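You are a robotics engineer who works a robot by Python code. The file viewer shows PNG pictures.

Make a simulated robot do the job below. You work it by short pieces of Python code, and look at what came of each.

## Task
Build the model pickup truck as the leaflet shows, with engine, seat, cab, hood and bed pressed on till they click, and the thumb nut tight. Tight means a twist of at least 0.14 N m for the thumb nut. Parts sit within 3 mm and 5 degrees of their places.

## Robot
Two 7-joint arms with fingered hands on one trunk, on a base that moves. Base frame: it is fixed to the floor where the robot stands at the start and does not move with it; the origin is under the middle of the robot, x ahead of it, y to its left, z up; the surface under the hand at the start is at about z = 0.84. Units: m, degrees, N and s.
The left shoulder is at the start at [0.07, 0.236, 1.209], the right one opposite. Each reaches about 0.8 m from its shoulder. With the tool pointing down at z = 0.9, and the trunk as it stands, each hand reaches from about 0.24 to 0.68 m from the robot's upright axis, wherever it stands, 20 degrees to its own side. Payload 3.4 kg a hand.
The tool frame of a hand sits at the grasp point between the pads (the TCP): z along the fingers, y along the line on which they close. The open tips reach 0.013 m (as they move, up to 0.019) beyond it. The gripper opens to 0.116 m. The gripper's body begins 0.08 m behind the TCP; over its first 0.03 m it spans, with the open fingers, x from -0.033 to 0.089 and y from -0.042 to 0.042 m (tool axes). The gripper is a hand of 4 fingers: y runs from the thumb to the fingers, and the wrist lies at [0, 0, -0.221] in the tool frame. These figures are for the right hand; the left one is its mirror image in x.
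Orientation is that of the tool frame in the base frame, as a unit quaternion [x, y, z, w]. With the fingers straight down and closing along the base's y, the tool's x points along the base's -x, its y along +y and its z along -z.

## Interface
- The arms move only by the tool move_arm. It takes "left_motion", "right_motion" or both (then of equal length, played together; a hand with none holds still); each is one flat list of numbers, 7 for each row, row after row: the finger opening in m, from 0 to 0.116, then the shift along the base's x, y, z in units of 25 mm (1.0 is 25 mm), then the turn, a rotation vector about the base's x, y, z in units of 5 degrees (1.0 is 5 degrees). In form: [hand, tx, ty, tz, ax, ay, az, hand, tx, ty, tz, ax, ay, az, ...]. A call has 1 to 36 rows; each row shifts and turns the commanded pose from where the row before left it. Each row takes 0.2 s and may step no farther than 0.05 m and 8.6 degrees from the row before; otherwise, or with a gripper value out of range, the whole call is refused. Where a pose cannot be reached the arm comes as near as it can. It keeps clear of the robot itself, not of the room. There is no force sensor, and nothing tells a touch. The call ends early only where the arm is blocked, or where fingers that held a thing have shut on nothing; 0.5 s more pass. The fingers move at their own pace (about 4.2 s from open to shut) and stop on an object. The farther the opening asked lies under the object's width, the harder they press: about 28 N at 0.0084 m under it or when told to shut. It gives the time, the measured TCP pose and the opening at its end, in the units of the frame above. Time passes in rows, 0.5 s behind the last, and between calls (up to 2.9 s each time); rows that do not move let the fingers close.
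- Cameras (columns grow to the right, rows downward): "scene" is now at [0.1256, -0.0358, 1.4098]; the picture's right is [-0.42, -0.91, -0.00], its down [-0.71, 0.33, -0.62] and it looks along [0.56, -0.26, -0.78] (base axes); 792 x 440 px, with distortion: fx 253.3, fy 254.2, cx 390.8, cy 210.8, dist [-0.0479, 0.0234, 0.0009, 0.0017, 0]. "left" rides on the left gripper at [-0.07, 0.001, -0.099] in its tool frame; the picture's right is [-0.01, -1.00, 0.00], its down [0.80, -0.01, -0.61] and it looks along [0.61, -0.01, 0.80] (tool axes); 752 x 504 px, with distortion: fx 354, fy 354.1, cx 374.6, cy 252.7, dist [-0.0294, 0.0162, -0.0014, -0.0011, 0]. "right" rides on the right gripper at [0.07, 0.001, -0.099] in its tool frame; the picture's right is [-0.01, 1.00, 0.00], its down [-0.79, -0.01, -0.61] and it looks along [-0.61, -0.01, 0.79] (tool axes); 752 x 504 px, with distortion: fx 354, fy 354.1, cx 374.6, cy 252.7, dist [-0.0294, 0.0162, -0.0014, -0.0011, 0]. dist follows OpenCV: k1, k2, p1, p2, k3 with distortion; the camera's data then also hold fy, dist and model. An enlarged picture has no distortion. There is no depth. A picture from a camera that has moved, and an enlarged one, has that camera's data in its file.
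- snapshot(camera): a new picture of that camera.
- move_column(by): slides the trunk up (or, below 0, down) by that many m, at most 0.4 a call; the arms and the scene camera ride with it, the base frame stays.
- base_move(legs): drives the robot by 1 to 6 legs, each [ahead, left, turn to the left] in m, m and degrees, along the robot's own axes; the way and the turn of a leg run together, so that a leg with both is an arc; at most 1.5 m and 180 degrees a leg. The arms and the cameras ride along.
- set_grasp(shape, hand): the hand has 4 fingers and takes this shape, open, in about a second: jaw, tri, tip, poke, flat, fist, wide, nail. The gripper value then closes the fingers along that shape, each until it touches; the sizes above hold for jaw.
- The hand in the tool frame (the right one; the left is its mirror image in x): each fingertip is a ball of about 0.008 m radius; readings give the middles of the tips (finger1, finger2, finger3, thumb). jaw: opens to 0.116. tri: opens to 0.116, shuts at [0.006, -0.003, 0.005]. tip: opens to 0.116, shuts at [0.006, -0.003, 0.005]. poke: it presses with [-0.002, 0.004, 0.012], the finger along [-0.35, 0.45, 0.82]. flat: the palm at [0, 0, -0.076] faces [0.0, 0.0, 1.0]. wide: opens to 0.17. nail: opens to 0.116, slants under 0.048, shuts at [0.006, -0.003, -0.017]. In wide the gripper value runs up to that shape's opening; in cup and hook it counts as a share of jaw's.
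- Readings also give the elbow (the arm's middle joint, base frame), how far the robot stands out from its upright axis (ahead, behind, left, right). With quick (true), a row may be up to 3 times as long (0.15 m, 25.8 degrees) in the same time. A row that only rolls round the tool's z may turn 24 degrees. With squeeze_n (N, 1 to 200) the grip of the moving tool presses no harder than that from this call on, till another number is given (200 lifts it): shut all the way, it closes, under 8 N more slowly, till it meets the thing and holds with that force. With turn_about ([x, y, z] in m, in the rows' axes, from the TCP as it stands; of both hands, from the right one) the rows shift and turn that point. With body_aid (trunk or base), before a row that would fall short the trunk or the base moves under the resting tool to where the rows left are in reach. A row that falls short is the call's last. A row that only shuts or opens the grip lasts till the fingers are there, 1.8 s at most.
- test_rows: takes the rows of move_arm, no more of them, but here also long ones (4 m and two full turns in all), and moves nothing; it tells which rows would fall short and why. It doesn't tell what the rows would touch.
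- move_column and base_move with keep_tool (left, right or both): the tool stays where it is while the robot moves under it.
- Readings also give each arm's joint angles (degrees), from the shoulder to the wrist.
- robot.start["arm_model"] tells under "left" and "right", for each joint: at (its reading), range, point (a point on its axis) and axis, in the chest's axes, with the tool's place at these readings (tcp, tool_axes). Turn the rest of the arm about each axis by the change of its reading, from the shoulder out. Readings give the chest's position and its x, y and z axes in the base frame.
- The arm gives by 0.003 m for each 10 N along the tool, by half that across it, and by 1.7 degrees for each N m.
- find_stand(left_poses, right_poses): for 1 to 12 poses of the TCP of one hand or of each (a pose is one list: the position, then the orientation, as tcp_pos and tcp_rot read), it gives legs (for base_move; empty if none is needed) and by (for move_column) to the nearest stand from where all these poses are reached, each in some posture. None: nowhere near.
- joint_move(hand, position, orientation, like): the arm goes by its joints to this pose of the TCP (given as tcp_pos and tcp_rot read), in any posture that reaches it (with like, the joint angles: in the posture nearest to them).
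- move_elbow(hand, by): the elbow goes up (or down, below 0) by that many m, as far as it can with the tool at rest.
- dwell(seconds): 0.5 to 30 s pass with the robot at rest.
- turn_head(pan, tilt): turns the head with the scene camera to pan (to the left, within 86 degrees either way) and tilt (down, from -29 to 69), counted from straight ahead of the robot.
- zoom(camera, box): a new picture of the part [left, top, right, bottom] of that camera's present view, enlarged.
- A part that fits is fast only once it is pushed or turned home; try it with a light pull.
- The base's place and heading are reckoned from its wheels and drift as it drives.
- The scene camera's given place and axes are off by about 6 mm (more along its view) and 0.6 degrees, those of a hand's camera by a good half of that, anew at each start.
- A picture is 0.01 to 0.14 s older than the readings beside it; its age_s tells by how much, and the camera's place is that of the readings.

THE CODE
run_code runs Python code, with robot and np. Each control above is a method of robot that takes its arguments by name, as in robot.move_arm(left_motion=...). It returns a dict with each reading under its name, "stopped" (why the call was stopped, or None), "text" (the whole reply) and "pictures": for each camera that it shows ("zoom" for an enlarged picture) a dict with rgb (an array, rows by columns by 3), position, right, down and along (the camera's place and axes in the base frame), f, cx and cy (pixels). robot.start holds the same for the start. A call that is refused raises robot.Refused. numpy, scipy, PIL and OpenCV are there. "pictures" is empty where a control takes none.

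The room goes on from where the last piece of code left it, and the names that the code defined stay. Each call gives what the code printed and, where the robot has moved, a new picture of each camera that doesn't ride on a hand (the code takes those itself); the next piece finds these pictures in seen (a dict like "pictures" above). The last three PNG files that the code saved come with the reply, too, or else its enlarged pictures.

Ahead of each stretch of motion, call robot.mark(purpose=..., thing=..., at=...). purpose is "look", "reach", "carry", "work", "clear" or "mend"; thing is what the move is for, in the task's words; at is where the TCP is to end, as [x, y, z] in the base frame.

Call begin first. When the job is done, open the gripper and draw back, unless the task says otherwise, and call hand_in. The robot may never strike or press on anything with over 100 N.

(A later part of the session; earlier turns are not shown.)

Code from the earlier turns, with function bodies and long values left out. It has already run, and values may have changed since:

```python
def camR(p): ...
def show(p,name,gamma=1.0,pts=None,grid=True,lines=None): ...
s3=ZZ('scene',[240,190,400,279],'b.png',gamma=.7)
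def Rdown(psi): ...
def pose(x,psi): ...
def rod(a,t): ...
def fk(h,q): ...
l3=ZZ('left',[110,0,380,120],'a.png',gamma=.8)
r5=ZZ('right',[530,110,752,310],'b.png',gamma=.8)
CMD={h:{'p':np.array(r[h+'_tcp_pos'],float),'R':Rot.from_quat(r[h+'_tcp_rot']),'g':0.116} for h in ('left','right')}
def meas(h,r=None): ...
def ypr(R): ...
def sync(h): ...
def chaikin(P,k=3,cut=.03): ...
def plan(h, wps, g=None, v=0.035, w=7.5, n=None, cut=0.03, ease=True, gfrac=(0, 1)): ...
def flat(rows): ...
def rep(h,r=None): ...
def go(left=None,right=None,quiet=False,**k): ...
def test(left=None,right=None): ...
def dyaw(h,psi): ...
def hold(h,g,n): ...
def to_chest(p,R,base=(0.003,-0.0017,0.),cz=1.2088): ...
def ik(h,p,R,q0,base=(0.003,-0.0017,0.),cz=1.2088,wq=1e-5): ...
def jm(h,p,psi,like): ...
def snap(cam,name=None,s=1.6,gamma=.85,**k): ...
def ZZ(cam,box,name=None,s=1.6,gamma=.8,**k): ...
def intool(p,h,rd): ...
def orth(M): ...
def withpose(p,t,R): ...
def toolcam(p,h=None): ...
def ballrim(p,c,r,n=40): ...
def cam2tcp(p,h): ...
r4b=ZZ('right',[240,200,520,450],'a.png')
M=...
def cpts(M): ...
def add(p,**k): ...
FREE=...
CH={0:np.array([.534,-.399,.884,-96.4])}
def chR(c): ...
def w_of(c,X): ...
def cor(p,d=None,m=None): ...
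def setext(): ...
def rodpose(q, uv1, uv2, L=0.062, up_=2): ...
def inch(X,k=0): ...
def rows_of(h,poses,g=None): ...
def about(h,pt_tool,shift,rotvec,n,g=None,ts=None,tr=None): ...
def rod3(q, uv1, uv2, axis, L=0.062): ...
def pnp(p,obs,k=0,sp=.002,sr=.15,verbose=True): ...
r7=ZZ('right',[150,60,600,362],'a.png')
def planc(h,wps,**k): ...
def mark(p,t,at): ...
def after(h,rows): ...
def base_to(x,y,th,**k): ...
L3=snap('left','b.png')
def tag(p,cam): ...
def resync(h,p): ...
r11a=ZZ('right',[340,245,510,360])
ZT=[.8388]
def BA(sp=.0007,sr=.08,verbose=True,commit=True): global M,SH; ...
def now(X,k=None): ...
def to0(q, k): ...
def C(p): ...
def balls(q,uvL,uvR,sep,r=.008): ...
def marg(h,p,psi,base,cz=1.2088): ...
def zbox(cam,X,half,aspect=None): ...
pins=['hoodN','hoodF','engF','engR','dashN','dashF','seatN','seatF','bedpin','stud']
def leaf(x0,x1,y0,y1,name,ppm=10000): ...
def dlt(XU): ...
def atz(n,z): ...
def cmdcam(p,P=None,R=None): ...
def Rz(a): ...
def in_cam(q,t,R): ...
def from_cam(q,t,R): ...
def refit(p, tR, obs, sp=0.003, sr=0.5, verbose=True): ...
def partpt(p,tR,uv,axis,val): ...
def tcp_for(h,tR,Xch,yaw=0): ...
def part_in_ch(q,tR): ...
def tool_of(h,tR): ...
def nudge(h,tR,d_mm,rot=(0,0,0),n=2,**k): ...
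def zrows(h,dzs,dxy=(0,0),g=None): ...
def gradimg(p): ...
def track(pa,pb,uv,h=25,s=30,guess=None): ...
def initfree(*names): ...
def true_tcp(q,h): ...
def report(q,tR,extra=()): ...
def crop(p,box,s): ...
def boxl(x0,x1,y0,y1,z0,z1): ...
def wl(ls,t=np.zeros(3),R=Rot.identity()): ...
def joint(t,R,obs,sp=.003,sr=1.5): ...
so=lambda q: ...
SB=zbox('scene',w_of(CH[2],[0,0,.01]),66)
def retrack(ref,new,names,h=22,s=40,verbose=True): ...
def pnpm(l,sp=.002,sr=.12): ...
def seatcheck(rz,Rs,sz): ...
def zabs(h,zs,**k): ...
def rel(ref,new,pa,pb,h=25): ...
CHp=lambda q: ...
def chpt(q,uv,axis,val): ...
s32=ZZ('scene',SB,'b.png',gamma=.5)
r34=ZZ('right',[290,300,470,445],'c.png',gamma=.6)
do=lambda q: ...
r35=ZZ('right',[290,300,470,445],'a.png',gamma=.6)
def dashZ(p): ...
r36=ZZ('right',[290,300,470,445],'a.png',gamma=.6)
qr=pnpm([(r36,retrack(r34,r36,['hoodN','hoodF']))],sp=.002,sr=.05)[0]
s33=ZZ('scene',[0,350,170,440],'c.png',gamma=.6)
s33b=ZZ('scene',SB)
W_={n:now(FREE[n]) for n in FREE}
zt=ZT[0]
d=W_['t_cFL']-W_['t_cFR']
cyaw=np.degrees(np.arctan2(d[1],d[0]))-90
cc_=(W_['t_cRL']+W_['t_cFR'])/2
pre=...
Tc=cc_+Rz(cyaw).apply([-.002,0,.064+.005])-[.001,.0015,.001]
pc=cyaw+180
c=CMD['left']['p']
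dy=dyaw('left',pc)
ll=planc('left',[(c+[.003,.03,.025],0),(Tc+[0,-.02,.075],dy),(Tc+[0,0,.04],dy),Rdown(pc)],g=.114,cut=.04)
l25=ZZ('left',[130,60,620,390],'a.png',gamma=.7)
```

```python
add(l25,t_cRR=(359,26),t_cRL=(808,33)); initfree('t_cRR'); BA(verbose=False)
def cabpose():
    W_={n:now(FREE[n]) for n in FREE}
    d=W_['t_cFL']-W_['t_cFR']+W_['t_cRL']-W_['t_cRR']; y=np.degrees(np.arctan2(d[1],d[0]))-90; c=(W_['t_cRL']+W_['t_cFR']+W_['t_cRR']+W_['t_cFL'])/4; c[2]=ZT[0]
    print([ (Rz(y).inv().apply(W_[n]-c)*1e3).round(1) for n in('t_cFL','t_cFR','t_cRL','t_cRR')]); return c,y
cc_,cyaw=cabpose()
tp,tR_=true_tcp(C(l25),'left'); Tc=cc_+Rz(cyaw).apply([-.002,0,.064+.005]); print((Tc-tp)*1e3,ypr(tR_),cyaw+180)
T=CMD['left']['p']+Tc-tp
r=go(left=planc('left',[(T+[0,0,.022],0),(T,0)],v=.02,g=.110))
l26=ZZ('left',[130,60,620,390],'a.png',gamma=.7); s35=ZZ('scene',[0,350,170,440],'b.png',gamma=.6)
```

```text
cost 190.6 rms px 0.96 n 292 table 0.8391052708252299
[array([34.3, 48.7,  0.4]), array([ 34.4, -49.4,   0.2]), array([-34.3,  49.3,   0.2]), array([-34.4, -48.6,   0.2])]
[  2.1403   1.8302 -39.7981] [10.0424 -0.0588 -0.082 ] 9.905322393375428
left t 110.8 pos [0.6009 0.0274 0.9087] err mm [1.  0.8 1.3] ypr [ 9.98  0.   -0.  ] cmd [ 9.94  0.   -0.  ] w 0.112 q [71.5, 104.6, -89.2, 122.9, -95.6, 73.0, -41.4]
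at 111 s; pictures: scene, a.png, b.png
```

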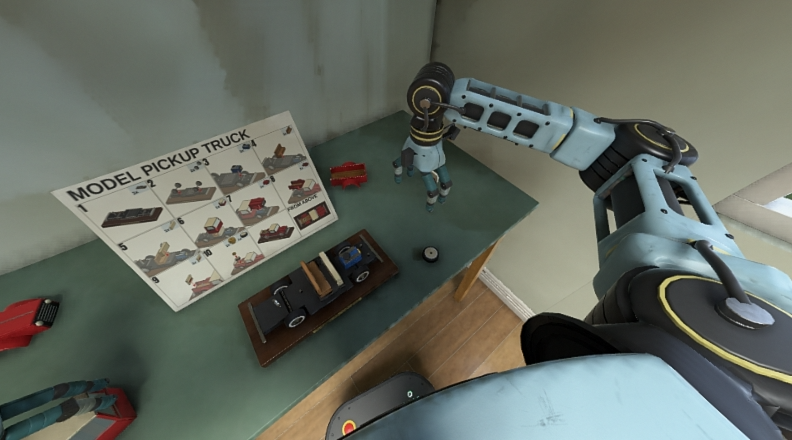

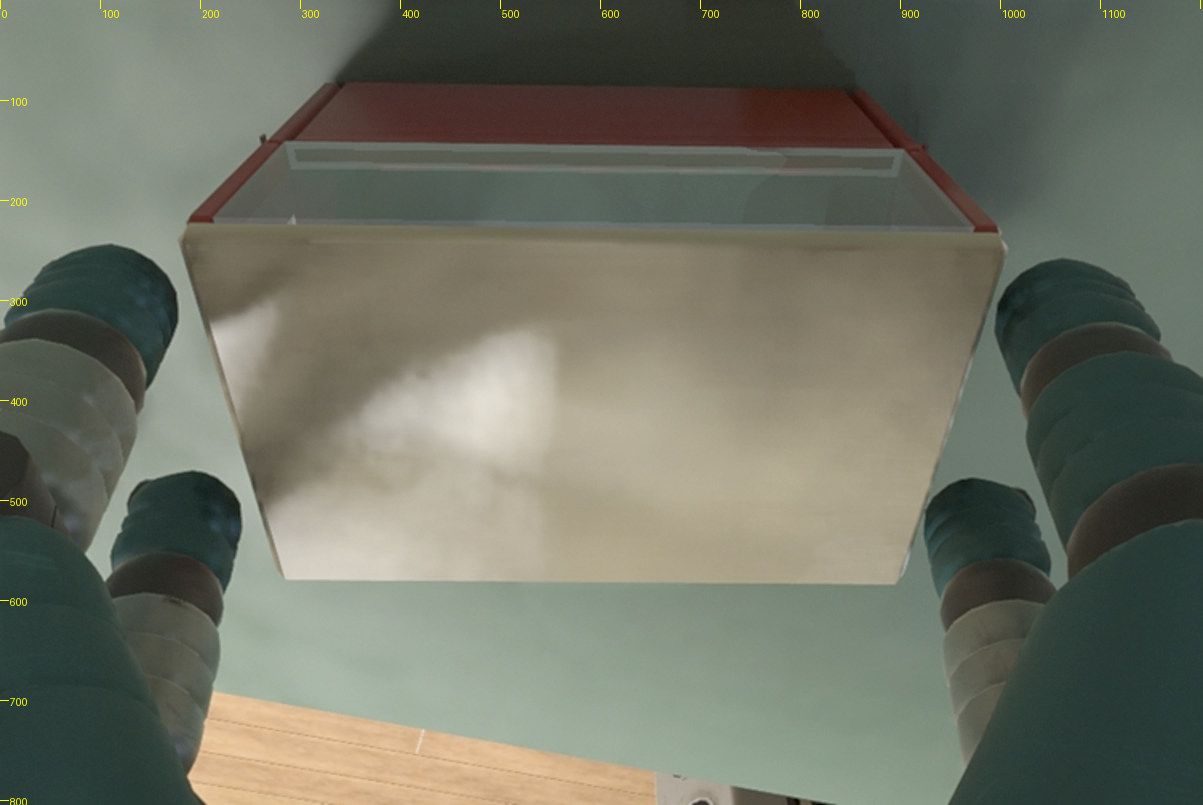

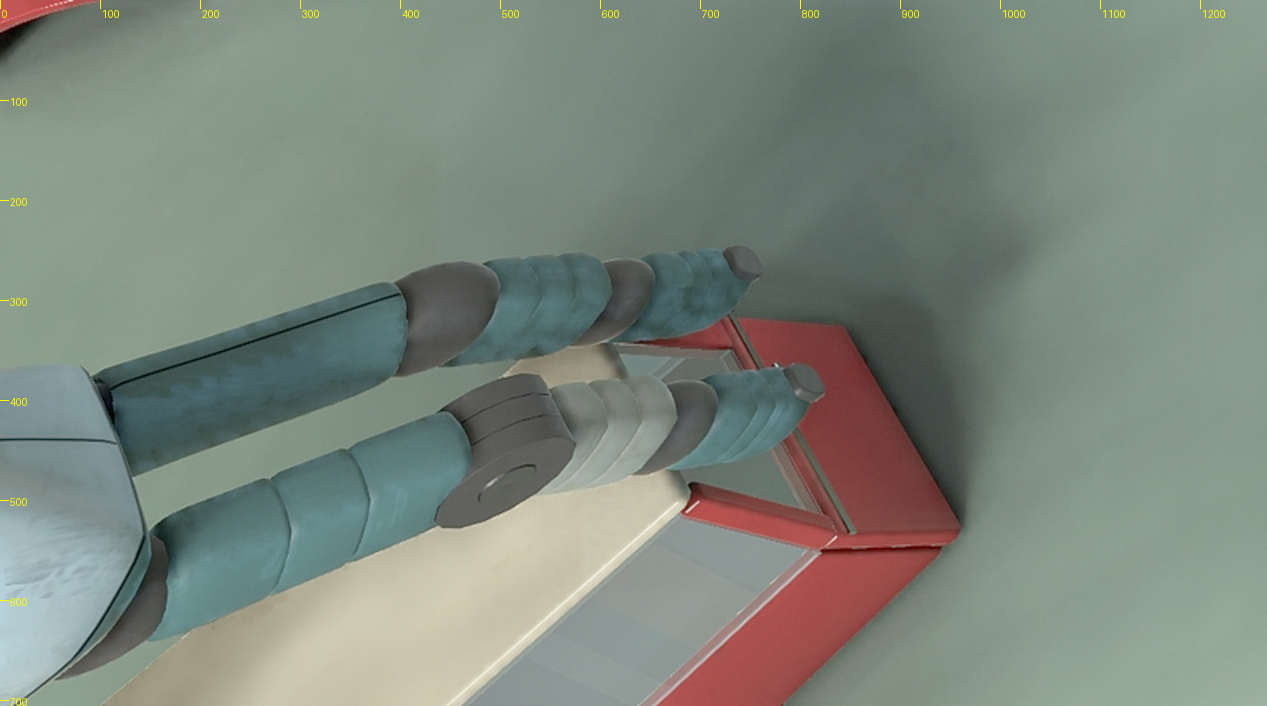

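```python
add(l26,t_cRR=(328,82),t_cRL=(858,90)); BA(verbose=False); cc_,cyaw=cabpose()
C0=in_cam(C(l26),cc_,Rz(cyaw)); tp,tR_=true_tcp(C(l26),'left'); off=Rz(cyaw).inv().apply(tp+tR_.apply([0,0,.005])-cc_); print(off*1e3)
CM={'RR':partpt(l26,C0,(328,82),2,.0002),'RL':partpt(l26,C0,(858,90),2,.0002),'tRR':partpt(l26,C0,(180,239),2,.069),'tRL':partpt(l26,C0,(1008,250),2,.069),'tFR':partpt(l26,C0,(286,579),2,.070),'tFL':partpt(l26,C0,(897,584),2,.070)}; print(CM)
d=Rz(cyaw).apply(np.array([-.002,0,.0625])-off); c=CMD['left']['p']
r=go(left=np.vstack([rows_of('left',[(c+d,CMD['left']['R'])],g=.104),hold('left',.089,3)])); print(r['left_fingertips'])
l27=ZZ('left',[130,60,620,390],'a.png',gamma=.7)
```

```text
cost 192.6 rms px 0.96 n 294 table 0.8390498541084498
[array([34.4, 48.6,  0.4]), array([ 34.3, -49.5,   0.2]), array([-34.4,  49.2,   0.1]), array([-34.3, -48.3,   0.2])]
[-2.1081 -0.4902 65.0386]
{'RR': array([-0.0343, -0.0483,  0.0002]), 'RL': array([-0.0345,  0.049 ,  0.0002]), 'tRR': array([-0.0327, -0.0491,  0.069 ]), 'tRL': array([-0.0329,  0.0508,  0.069 ]), 'tFR': array([ 0.0234, -0.0478,  0.07  ]), 'tFL': array([0.0231, 0.0499, 0.07  ])}
left t 112.2 pos [0.6003 0.0276 0.9053] err mm [0.4 1.5 0.5] ypr [ 9.98  0.   -0.  ] cmd [ 9.94  0.   -0.  ] w 0.0975 q [71.2, 104.2, -89.5, 122.6, -95.8, 72.5, -41.4]
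[[-0.0189, 0.0543, 0.0066], [0.019, 0.0535, 0.0055], [0.0192, -0.0549, 0.0061], [-0.0174, -0.0552, 0.0049]]
at 112 s; pictures: scene, a.png
```

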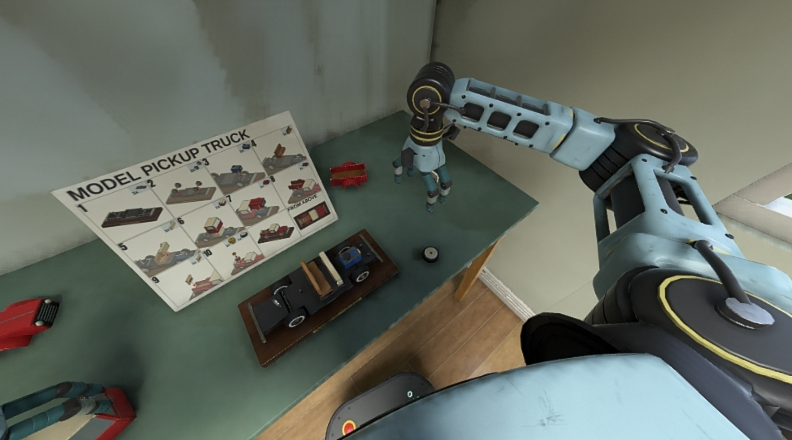

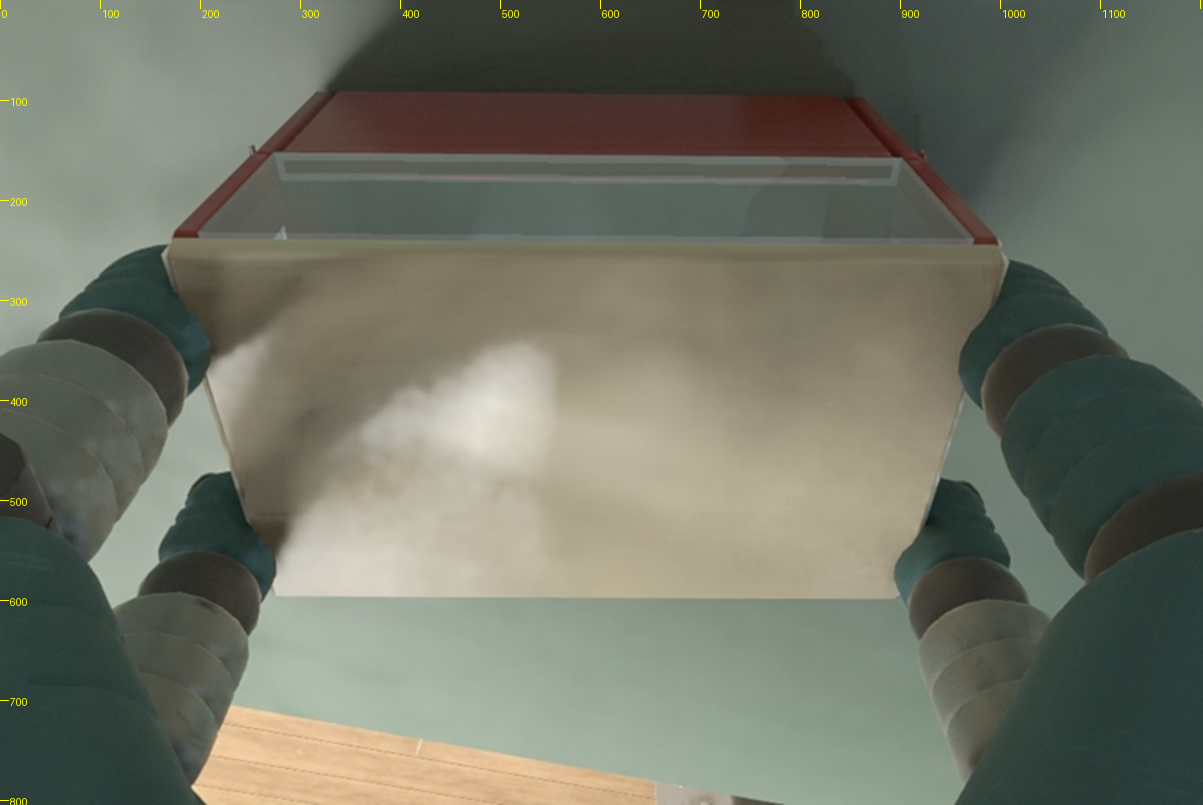

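```python
def sym(Dm,*pairs):
    for a,b in pairs:
        m=(Dm[a]*[1,-1,1]+Dm[b])/2; Dm[b]=m; Dm[a]=m*[1,-1,1]
sym(CM,('RR','RL'),('tRR','tRL'),('tFR','tFL'))
cuv={'RR':(318,92),'RL':(858,98),'tRR':(162,256),'tRL':(1009,263),'tFR':(275,596),'tFL':(897,599)}
C1=refit(l27,C0,[(CM[k],uv) for k,uv in cuv.items()],sr=1)
XC=(M['cr']+M['cf'])/2
T,Rt=tcp_for('left',C1,[XC,0,.054]); dy=dyaw('left',ypr(Rt)[0]); print(T,ypr(Rt),dy,XC)
T=T-[.0007,.0012,.0005]
mark('carry','cab',T-[0,0,.054]); c=CMD['left']['p']
ll=planc('left',[(c+[0,0,.05],0),([.575,-.12,1.015],dy*.35),(T+[0,0,.015],dy),(T,dy),Rt],cut=.03)
print(len(ll)); r=go(left=ll); print(r['left_fingertips'])
l28=ZZ('left',[130,60,620,390]); L7=snap('left','a.png',gamma=.6); s36=ZZ('scene',SB,'b.png',gamma=.5); r38=ZZ('right',[290,300,470,445],'c.png',gamma=.6)
```

```text
part moved [ 0.63 -0.25  3.23] [-0.28 -0.1   0.26] res [ 1.7 -0.8 -0.9 -1.1  0.5 -0.2 -0.1 -0.3 -0.3  1.7 -0.8  0.6]
[ 0.5335 -0.409   1.0078] [83.235  -0.2639 -0.0139] 73.2929611439493 0.007734161188739494
17
left t 116.9 pos [ 0.5339 -0.41    1.0086] err mm [1.1 0.2 1.3] ypr [83.51 -0.49 -0.03] cmd [83.23 -0.26 -0.01] w 0.0975 q [86.4, 20.2, -82.4, 105.0, -92.3, 97.0, 97.2]
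[[-0.0189, 0.0543, 0.0066], [0.019, 0.0535, 0.0055], [0.0192, -0.0549, 0.0061], [-0.0174, -0.0552, 0.0049]]
at 117 s; pictures: scene, a.png, b.png, c.png
```

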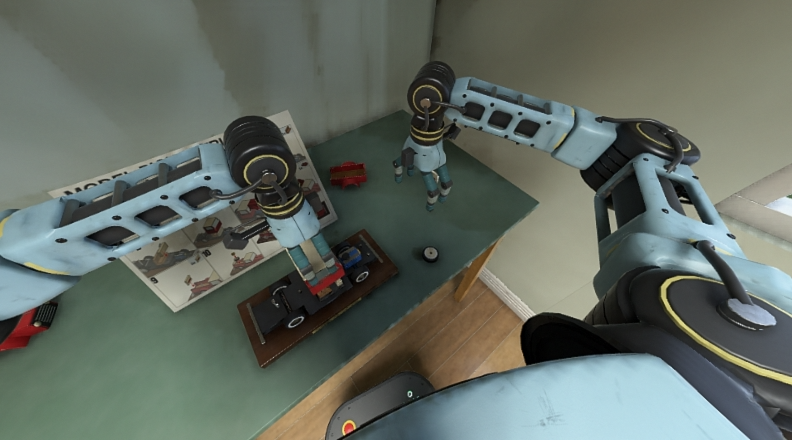

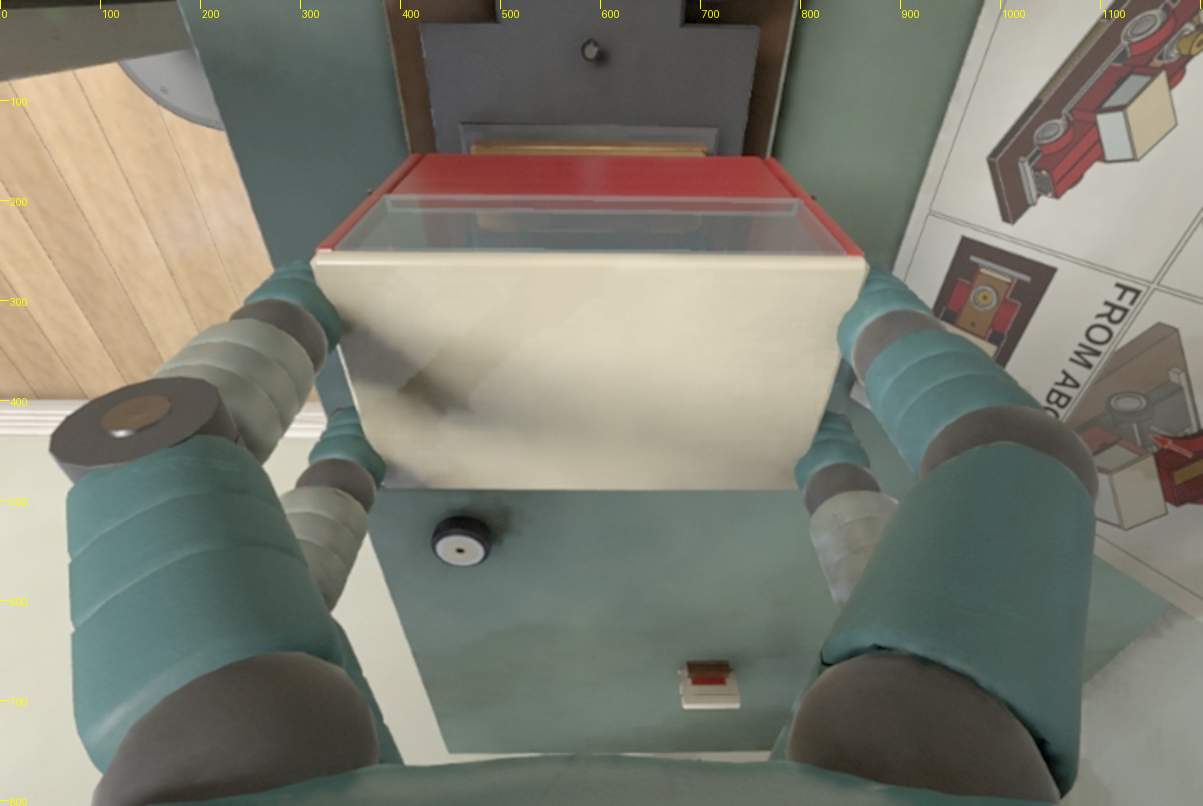

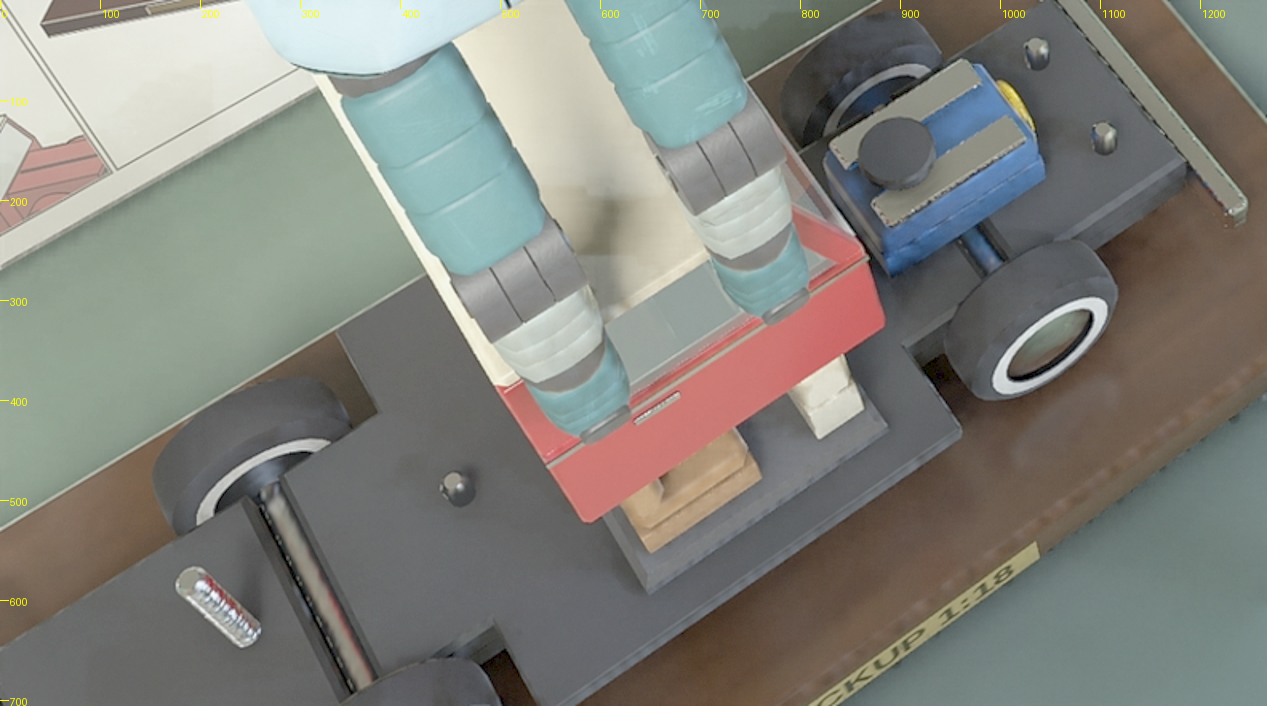

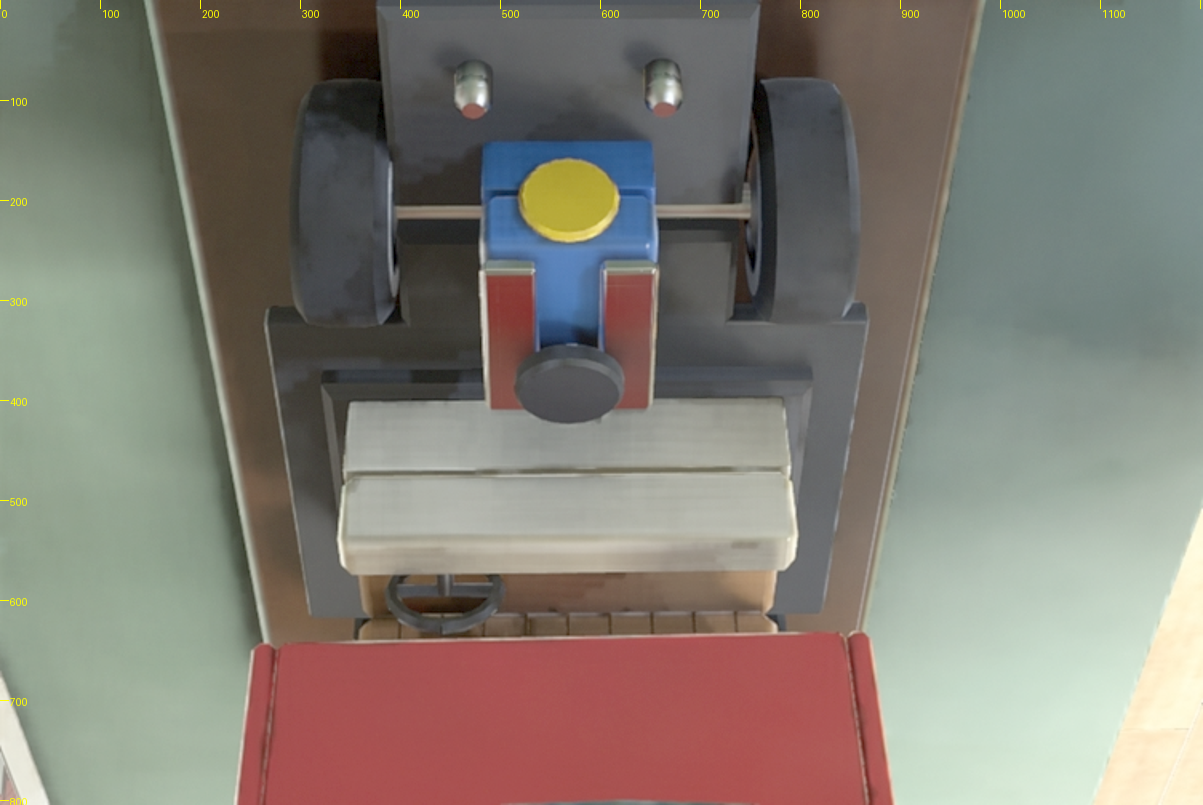

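```python
l29=ZZ('left',[225,0,515,194],'a.png',gamma=.6)
cuv2={k:track(l27,l28,uv,18)[0] for k,uv in cuv.items()}; print(cuv2)
```

```text
{'RR': array([304.7398, 103.7401]), 'RL': array([881.9515, 124.1267]), 'tRR': array([162.2232, 256.2721]), 'tRL': array([1008.3819,  263.36  ]), 'tFR': array([274.7791, 595.8315]), 'tFL': array([896.6197, 598.8375])}
at 117 s; pictures: a.png
```

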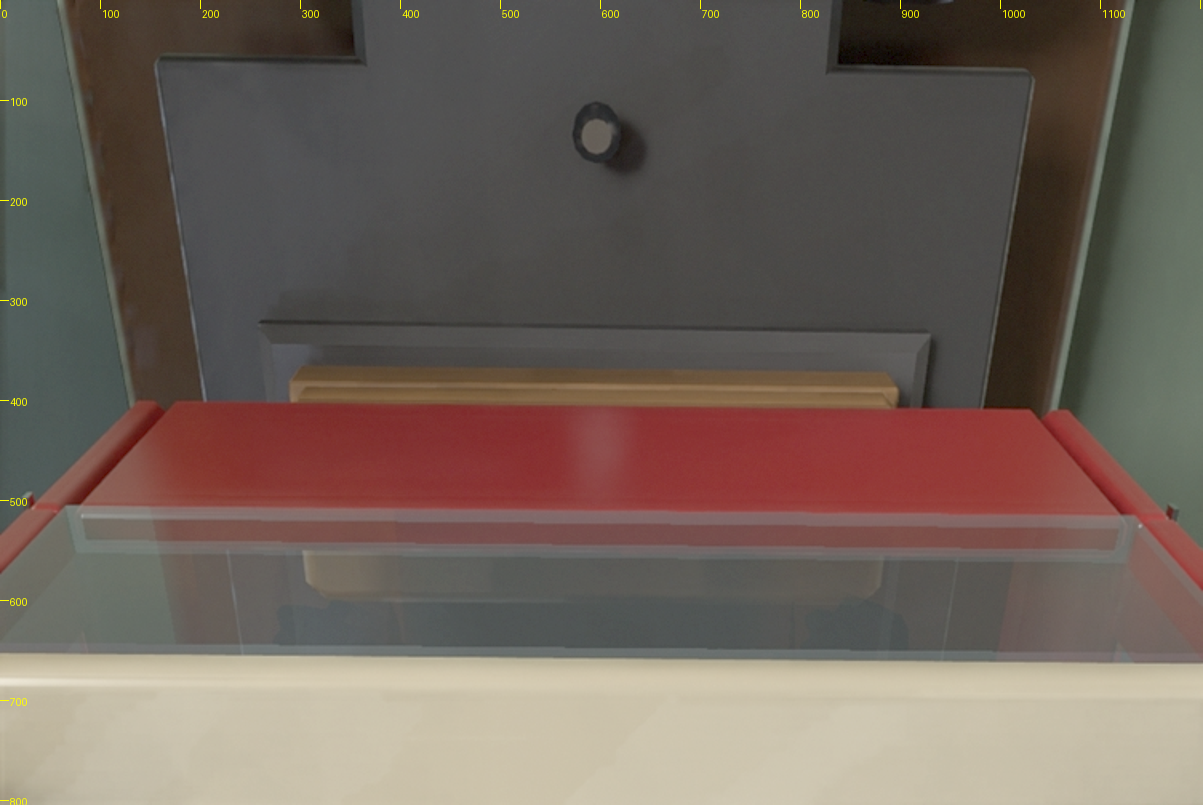

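```python
add(l29,bedpin=(596,136),plRN=(156,58),plRF=(1034,71),cfRN=(260,320),cfRF=(930,331))
add(s36,**retrack(s32,s36,pins)); add(r38,**retrack(r34,r38,['hoodN','hoodF'])); add(r38,cfFF=(323,370),cfFN=(812,366))
BA(verbose=False); XC=(M['cr']+M['cf'])/2
q=C(l28); qs=C(s36); qr=C(r38); t,R=report(q,C1)
co=lambda q:[(q,CM[k],uv) for k,uv in cuv.items()]
t,R=joint(t,R,co(q)+[(qs,[-.0343,-.049,.0002],(586,524)),(qs,[.0343,-.049,.0002],(886,325)),(qr,[.0343,.049,.0002],(254,644)),(qr,[.0343,-.049,.0002],(868,632))]); print(XC)
```

```text
stud [190.8 580.6] 0.91; bedpin [454.7 479.2] 0.9; hoodN [1105.2  129.1] 0.94; hoodF [1037.1   45.2] 0.92; hoodF [472.8 109.3] 0.97; hoodN [664.1 107.3] 0.98; cost 205.8 rms px 0.97 n 307 table 0.838946341830102
part [ 9.59  0.95 52.49] yaw,pitch,roll [0.19 0.02 0.18]
joint [ 9.33  1.14 53.1 ] ypr [ 0.26 -0.05  0.38] sd [0.11 0.07 0.09] [0.07 0.1  0.09] res [ 1.7 -1.3  1.3 -1.9 -2.4 -1.   2.6 -0.9 -1.8  2.6  1.1  2.5  3.6 -1.8 -1.1 -0.   4.9 -2.9 -2.7 -1.8]
0.007814219859350859
at 117 s; pictures: none, as the robot has not moved
```

```python
C1=in_cam(q,w_of(CH[2],t),chR(CH[2])*R)
a=nudge('left',C1,[-1.5,-1.1,-3],(-.35,0,-.25),1)
with after('left',a): b=zrows('left',[-6,-14,-24,-33,-39,-42.5])
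r=go(left=np.vstack([a,b]))
l30=ZZ('left',[130,60,620,390]); l31=ZZ('left',[205,0,535,221],'a.png',gamma=.6); s37=ZZ('scene',SB,'b.png',gamma=.5); r39=ZZ('right',[290,300,470,445],'c.png',gamma=.6)
print({k:track(l27,l30,uv,18)[0] for k,uv in cuv.items() if k[0]=='t'})
```

```text
left t 118.7 pos [ 0.5338 -0.4072  0.9623] err mm [1.5 1.4 0.5] ypr [82.94 -0.15 -0.17] cmd [82.98  0.08  0.03] w 0.0975 q [82.2, 21.1, -86.2, 105.6, -97.1, 92.7, 96.4]
{'tRR': array([162.2266, 256.4115]), 'tRL': array([1008.6121,  263.0841]), 'tFR': array([274.6978, 595.839 ]), 'tFL': array([896.6625, 598.7526])}
at 119 s; pictures: scene, a.png, b.png, c.png
```

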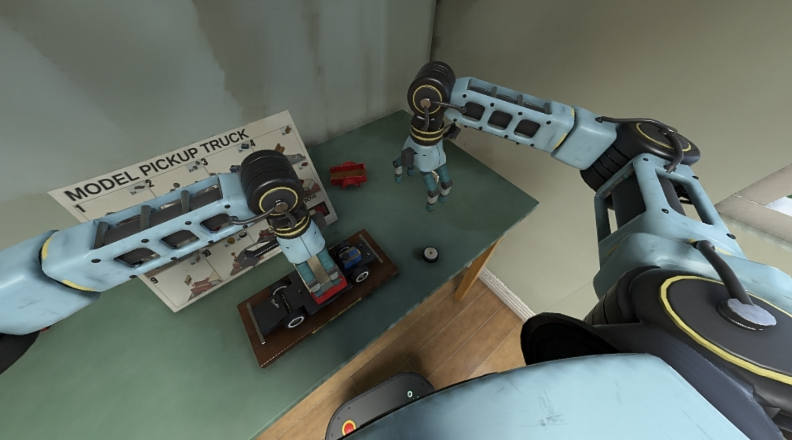

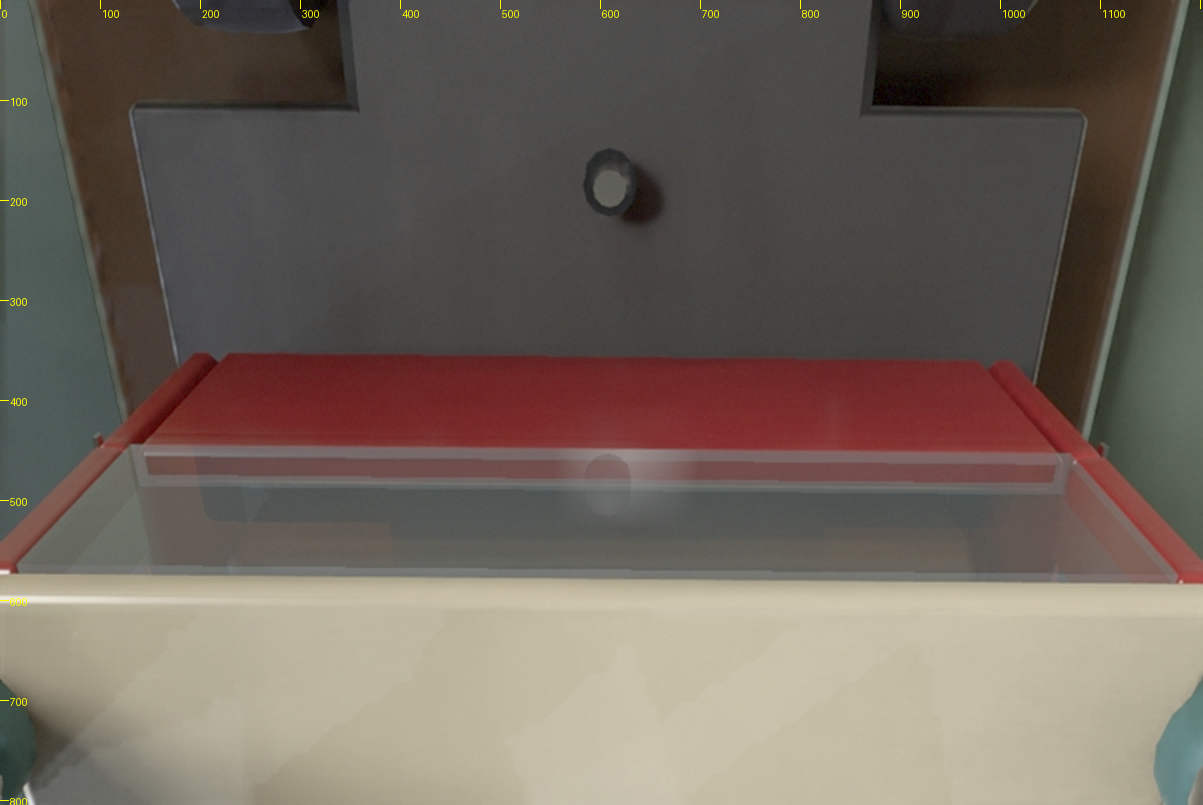

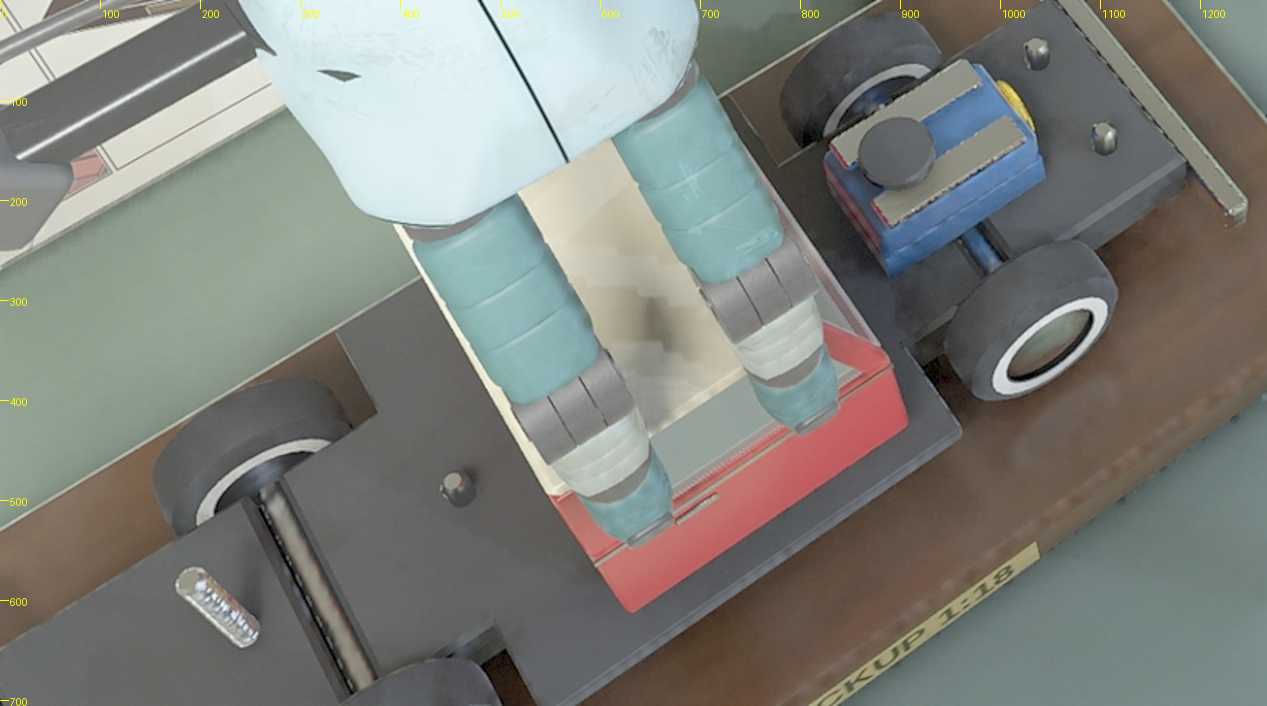

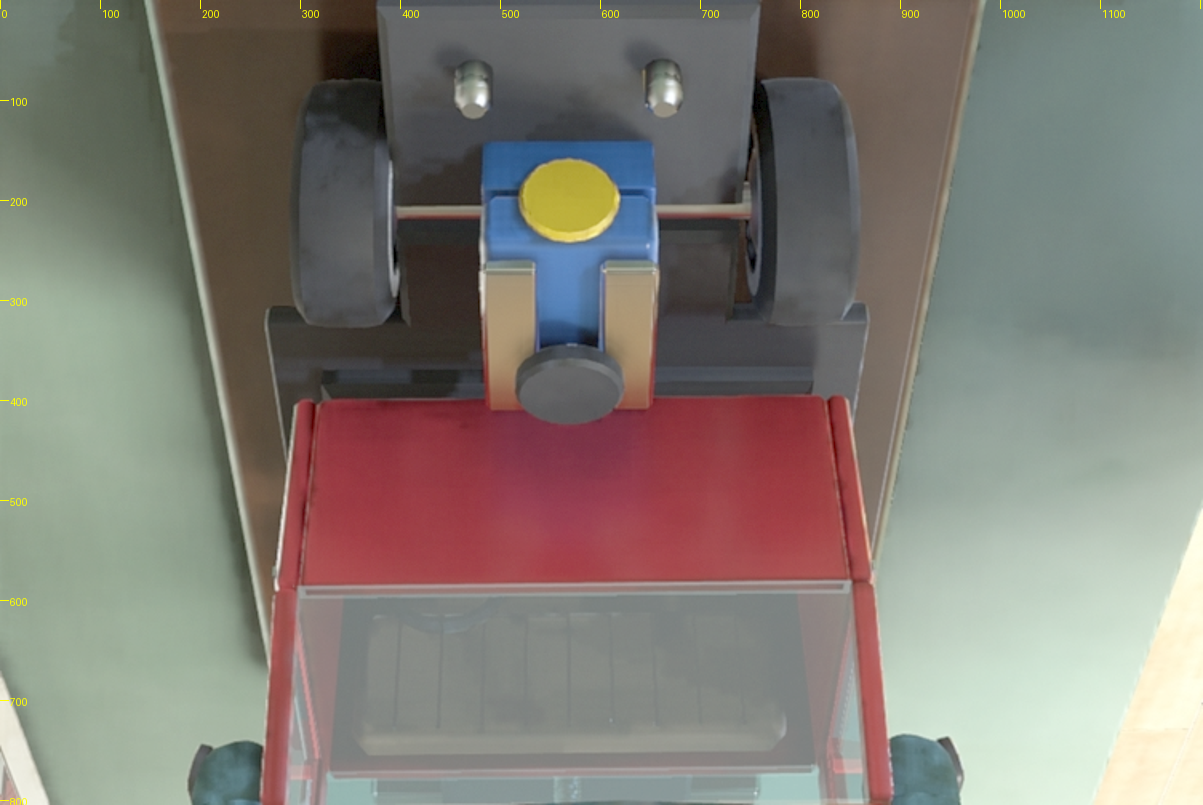

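```python
q31=pnpm([(l31,dict(bedpin=(609,188),plRN=(130,104),plRF=(1087,111)))])[0]; q=withpose(l30,q31['position'],camR(q31))
qs=pnpm([(s37,retrack(s32,s37,pins))])[0]; qr=pnpm([(r39,{**retrack(r34,r39,['hoodN','hoodF']),'cfFF':(323.5,370),'cfFN':(812.5,366)})])[0]
t,R=report(q,C1)
t,R=joint(t,R,co(q)+[(qs,[-.0343,-.049,.0002],(632,615)),(qs,[.0343,-.049,.0002],(908,425)),(qr,[.0343,.049,.0002],(295,401)),(qr,[.0343,-.049,.0002],(848,396))])
```

```text
pnp [ 0.88 -1.22  0.02] [-0.04 -0.   -0.09] res [ 0.4 -1.9 -0.3  0.5 -0.   1.4]
stud [190.7 580.8] 0.89; bedpin [454.6 479.3] 0.89; hoodN [1105.1  129.1] 0.95; hoodF [1036.9   45.2] 0.92; 
pnp [ 0.45  0.05 -0.05] [ 0.02 -0.   -0.03] res [-0.  -1.1 -0.   1.3 -0.3  0.3  0.3 -0.5]
hoodF [472.9 109.3] 0.97; hoodN [664.5 107.3] 0.95; 
pnp [ 0.62 -0.93 -0.16] [ 0.02 -0.01 -0.06] res [ 0.2 -0.5  0.2  0.1 -0.2  0.2 -0.4  0.2]
part [ 7.23 -0.74  7.81] yaw,pitch,roll [-0.17 -0.18  0.01]
joint [ 7.22 -0.79  7.7 ] ypr [-0.14 -0.14  0.01] sd [0.11 0.08 0.1 ] [0.07 0.11 0.09] res [ 1.5 -1.4  0.9 -2.2 -2.5 -0.8  1.7 -1.1 -1.7  2.3  0.6  2.   0.7 -3.7  0.4 -1.5  7.  -3.3 -4.3 -2.1]
at 119 s; pictures: none, as the robot has not moved
```

```python
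z_home=CMD['left']['p'][2]-.0077
mark('work','cab',CMD['left']['p']-[0,0,.0077])
r=go(left=zabs('left',[6.3,4,1.5,-1,-3.5,-5.5],dxy=(.6,.8))); print(r['left_fingertips'])
def cabcheck(n1=None,n2=None):
    la=ZZ('left',[130,60,620,390]); lb=ZZ('left',[205,0,535,221]); s=ZZ('scene',SB,n1,gamma=.5); rr_=ZZ('right',[290,300,470,445],n2,gamma=.6)
    q31=pnpm([(lb,{k:track(l31,lb,uv,22,45)[0] for k,uv in dict(bedpin=(609,188),plRN=(130,104),plRF=(1087,111)).items()})])[0]; q=withpose(la,q31['position'],camR(q31))
    qs=pnpm([(s,retrack(s32,s,pins,verbose=False))])[0]; qr=pnpm([(rr_,retrack(r34,rr_,['hoodN','hoodF'],verbose=False))],sr=.05)[0]
    ob=[(q,CM[k],track(l30,la,uv,18)[0]) for k,uv in cuv.items()]
    ob+=[(qs,[-.0343,-.049,.0002],track(s37,s,(632,615),18)[0]),(qs,[.0343,-.049,.0002],track(s37,s,(908,425),18)[0])]
    f=[track(r39,rr_,uv,18,45,(uv[0],uv[1]-25))[0] for uv in((295,401),(848,396))]; print('front corners',f,[chpt(qr,x,0,XC+.0343) for x in f])
    ob+=[(qr,[.0343,.050,.0002],f[0]),(qr,[.0343,-.050,.0002],f[1])]
    joint(*report(q,C1),ob); return rr_,s
r40,s38=cabcheck('a.png','b.png')
```

```text
left t 120.1 pos [ 0.5341 -0.4079  0.9541] err mm [1.1 1.4 5.5] ypr [82.94 -0.07 -0.25] cmd [82.98  0.08  0.03] w 0.0973 q [81.4, 21.0, -87.0, 104.9, -98.0, 91.8, 96.0]
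[[-0.0189, 0.0543, 0.0066], [0.019, 0.0535, 0.0055], [0.0192, -0.0549, 0.0061], [-0.0174, -0.0552, 0.0049]]

pnp [-0.65 -1.67  0.89] [-0.05  0.03 -0.1 ] res [ 0.7 -2.5 -0.6  0.8 -0.1  1.8]

pnp [ 0.43  0.02 -0.04] [ 0.02  0.   -0.03] res [-0.1 -1.1  0.1  1.3 -0.2  0.3  0.2 -0.4]

pnp [-0.24  0.03 -0.82] [-0.  0. -0.] res [ 0.3 -0.6 -0.3  0.6]
front corners [array([293.137 , 359.0107]), array([837.038 , 350.7725])] [array([42.11, 49.93,  0.92]), array([ 42.11, -50.11,  -0.22])]
part [ 7.89  0.05 -0.6 ] yaw,pitch,roll [-0.18 -0.35  0.01]
joint [ 7.72 -0.02 -0.49] ypr [-0.04 -0.16  0.09] sd [0.11 0.08 0.1 ] [0.07 0.11 0.09] res [ 2.  -1.1  0.9 -3.  -2.4 -0.2  0.3 -0.8 -1.8  1.4  0.5  1.6  0.8 -2.9  0.3 -0.7  0.5 -4.6 -0.4  0.2]
at 120 s; pictures: scene, a.png, b.png
```

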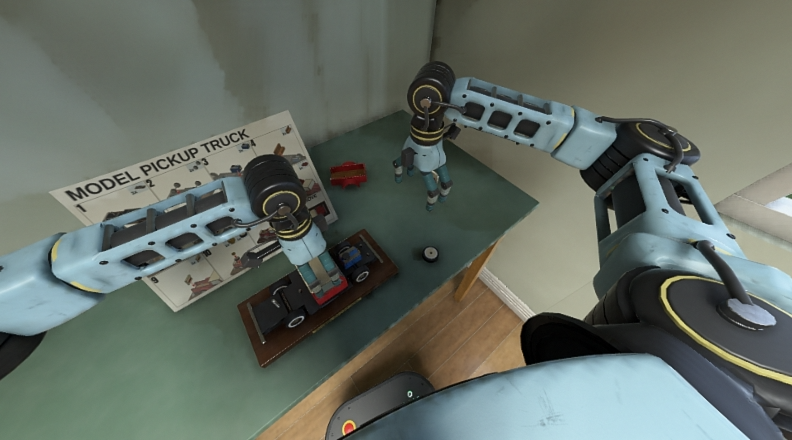

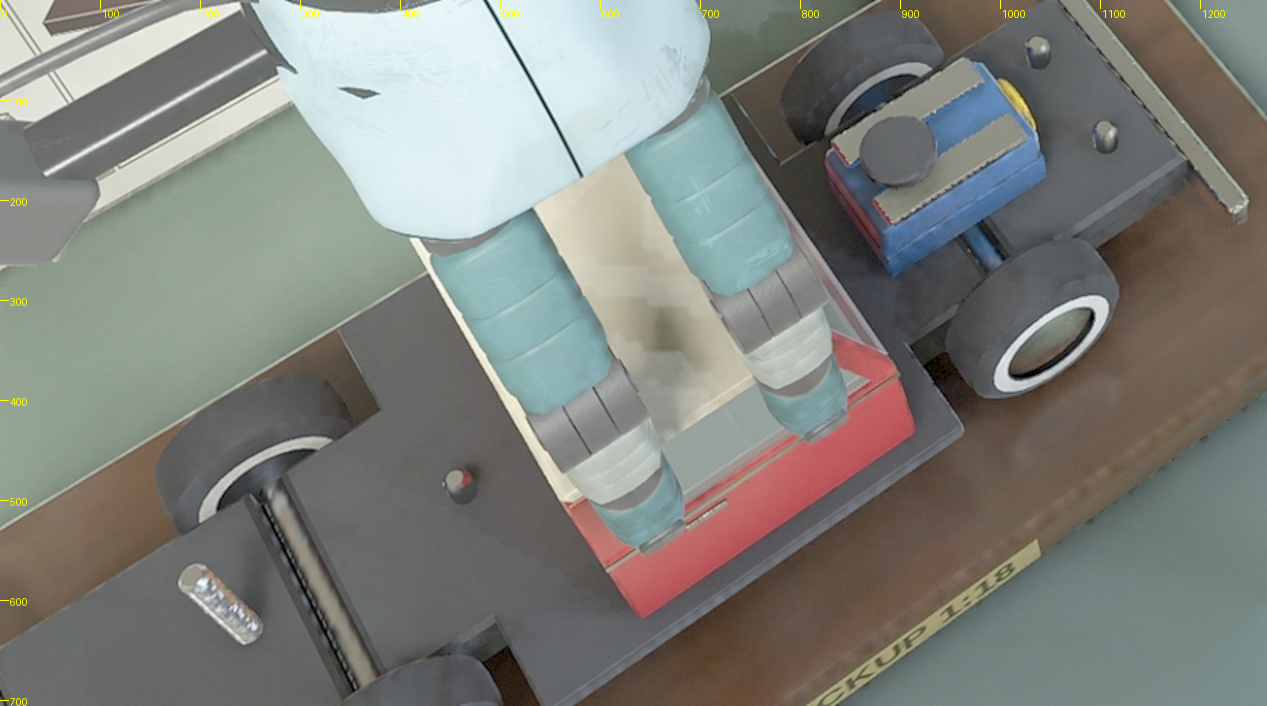

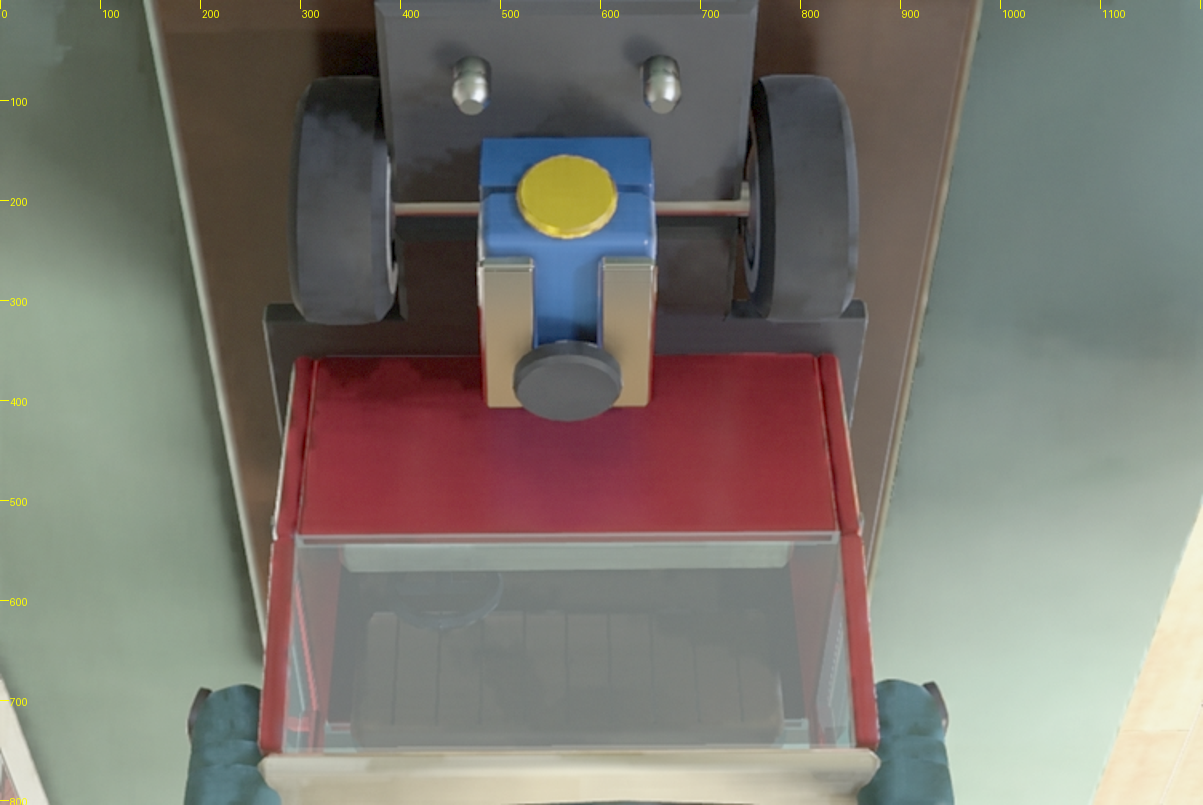

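```python
z_home-=.0004
RB=[290,300,470,445]
r=go(left=zabs('left',[-6.5,-8]))
r41=ZZ('right',RB); rel(r40,r41,[(290,538),(848,534),(300,360)],[(471,90),(662,90),(566,197)])
r=go(left=zabs('left',[-4,-1,.5,1.4]))
r42=ZZ('right',RB,'a.png',gamma=.6); rel(r40,r42,[(290,538),(848,534),(300,360)],[(471,90),(662,90),(566,197)])
s39=ZZ('scene',SB); rel(s38,s39,[(642,616),(914,431)],[(962,430),(1105,135),(220,603)],20)
show(r11a,'b.png',.6)
r43=ZZ('right',[0,70,200,270],'c.png',gamma=.7)
```

```text
left t 120.6 pos [ 0.5341 -0.408   0.9537] err mm [1.1 1.3 8. ] ypr [82.94 -0.07 -0.25] cmd [82.98  0.08  0.03] w 0.0971 q [81.3, 21.0, -87.0, 104.7, -98.1, 91.7, 95.8]
part [[-2.0, -0.2], [-1.9, 0.0], [-1.8, -0.0]] chassis [[-2.1, -0.4], [-2.0, -0.2], [-1.9, 0.1]] diff [0.08 0.11]
left t 121.7 pos [ 0.5345 -0.408   0.9545] err mm [ 1.5  1.3 -0.6] ypr [82.87 -0.08 -0.09] cmd [82.98  0.08  0.03] w 0.0965 q [81.5, 21.1, -86.9, 105.2, -98.0, 92.0, 96.1]
part [[4.9, 4.0], [4.2, 3.1], [4.3, 4.7]] chassis [[4.7, 4.2], [4.7, 4.4], [3.9, 5.9]] diff [ 0.01 -0.91]
part [[-1.8, 4.3], [-1.7, 4.1]] chassis [[-1.0, 3.3], [-0.4, 2.0], [-8.7, -1.2]] diff [1.59 2.86]
at 122 s; pictures: scene, a.png, b.png, c.png
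```

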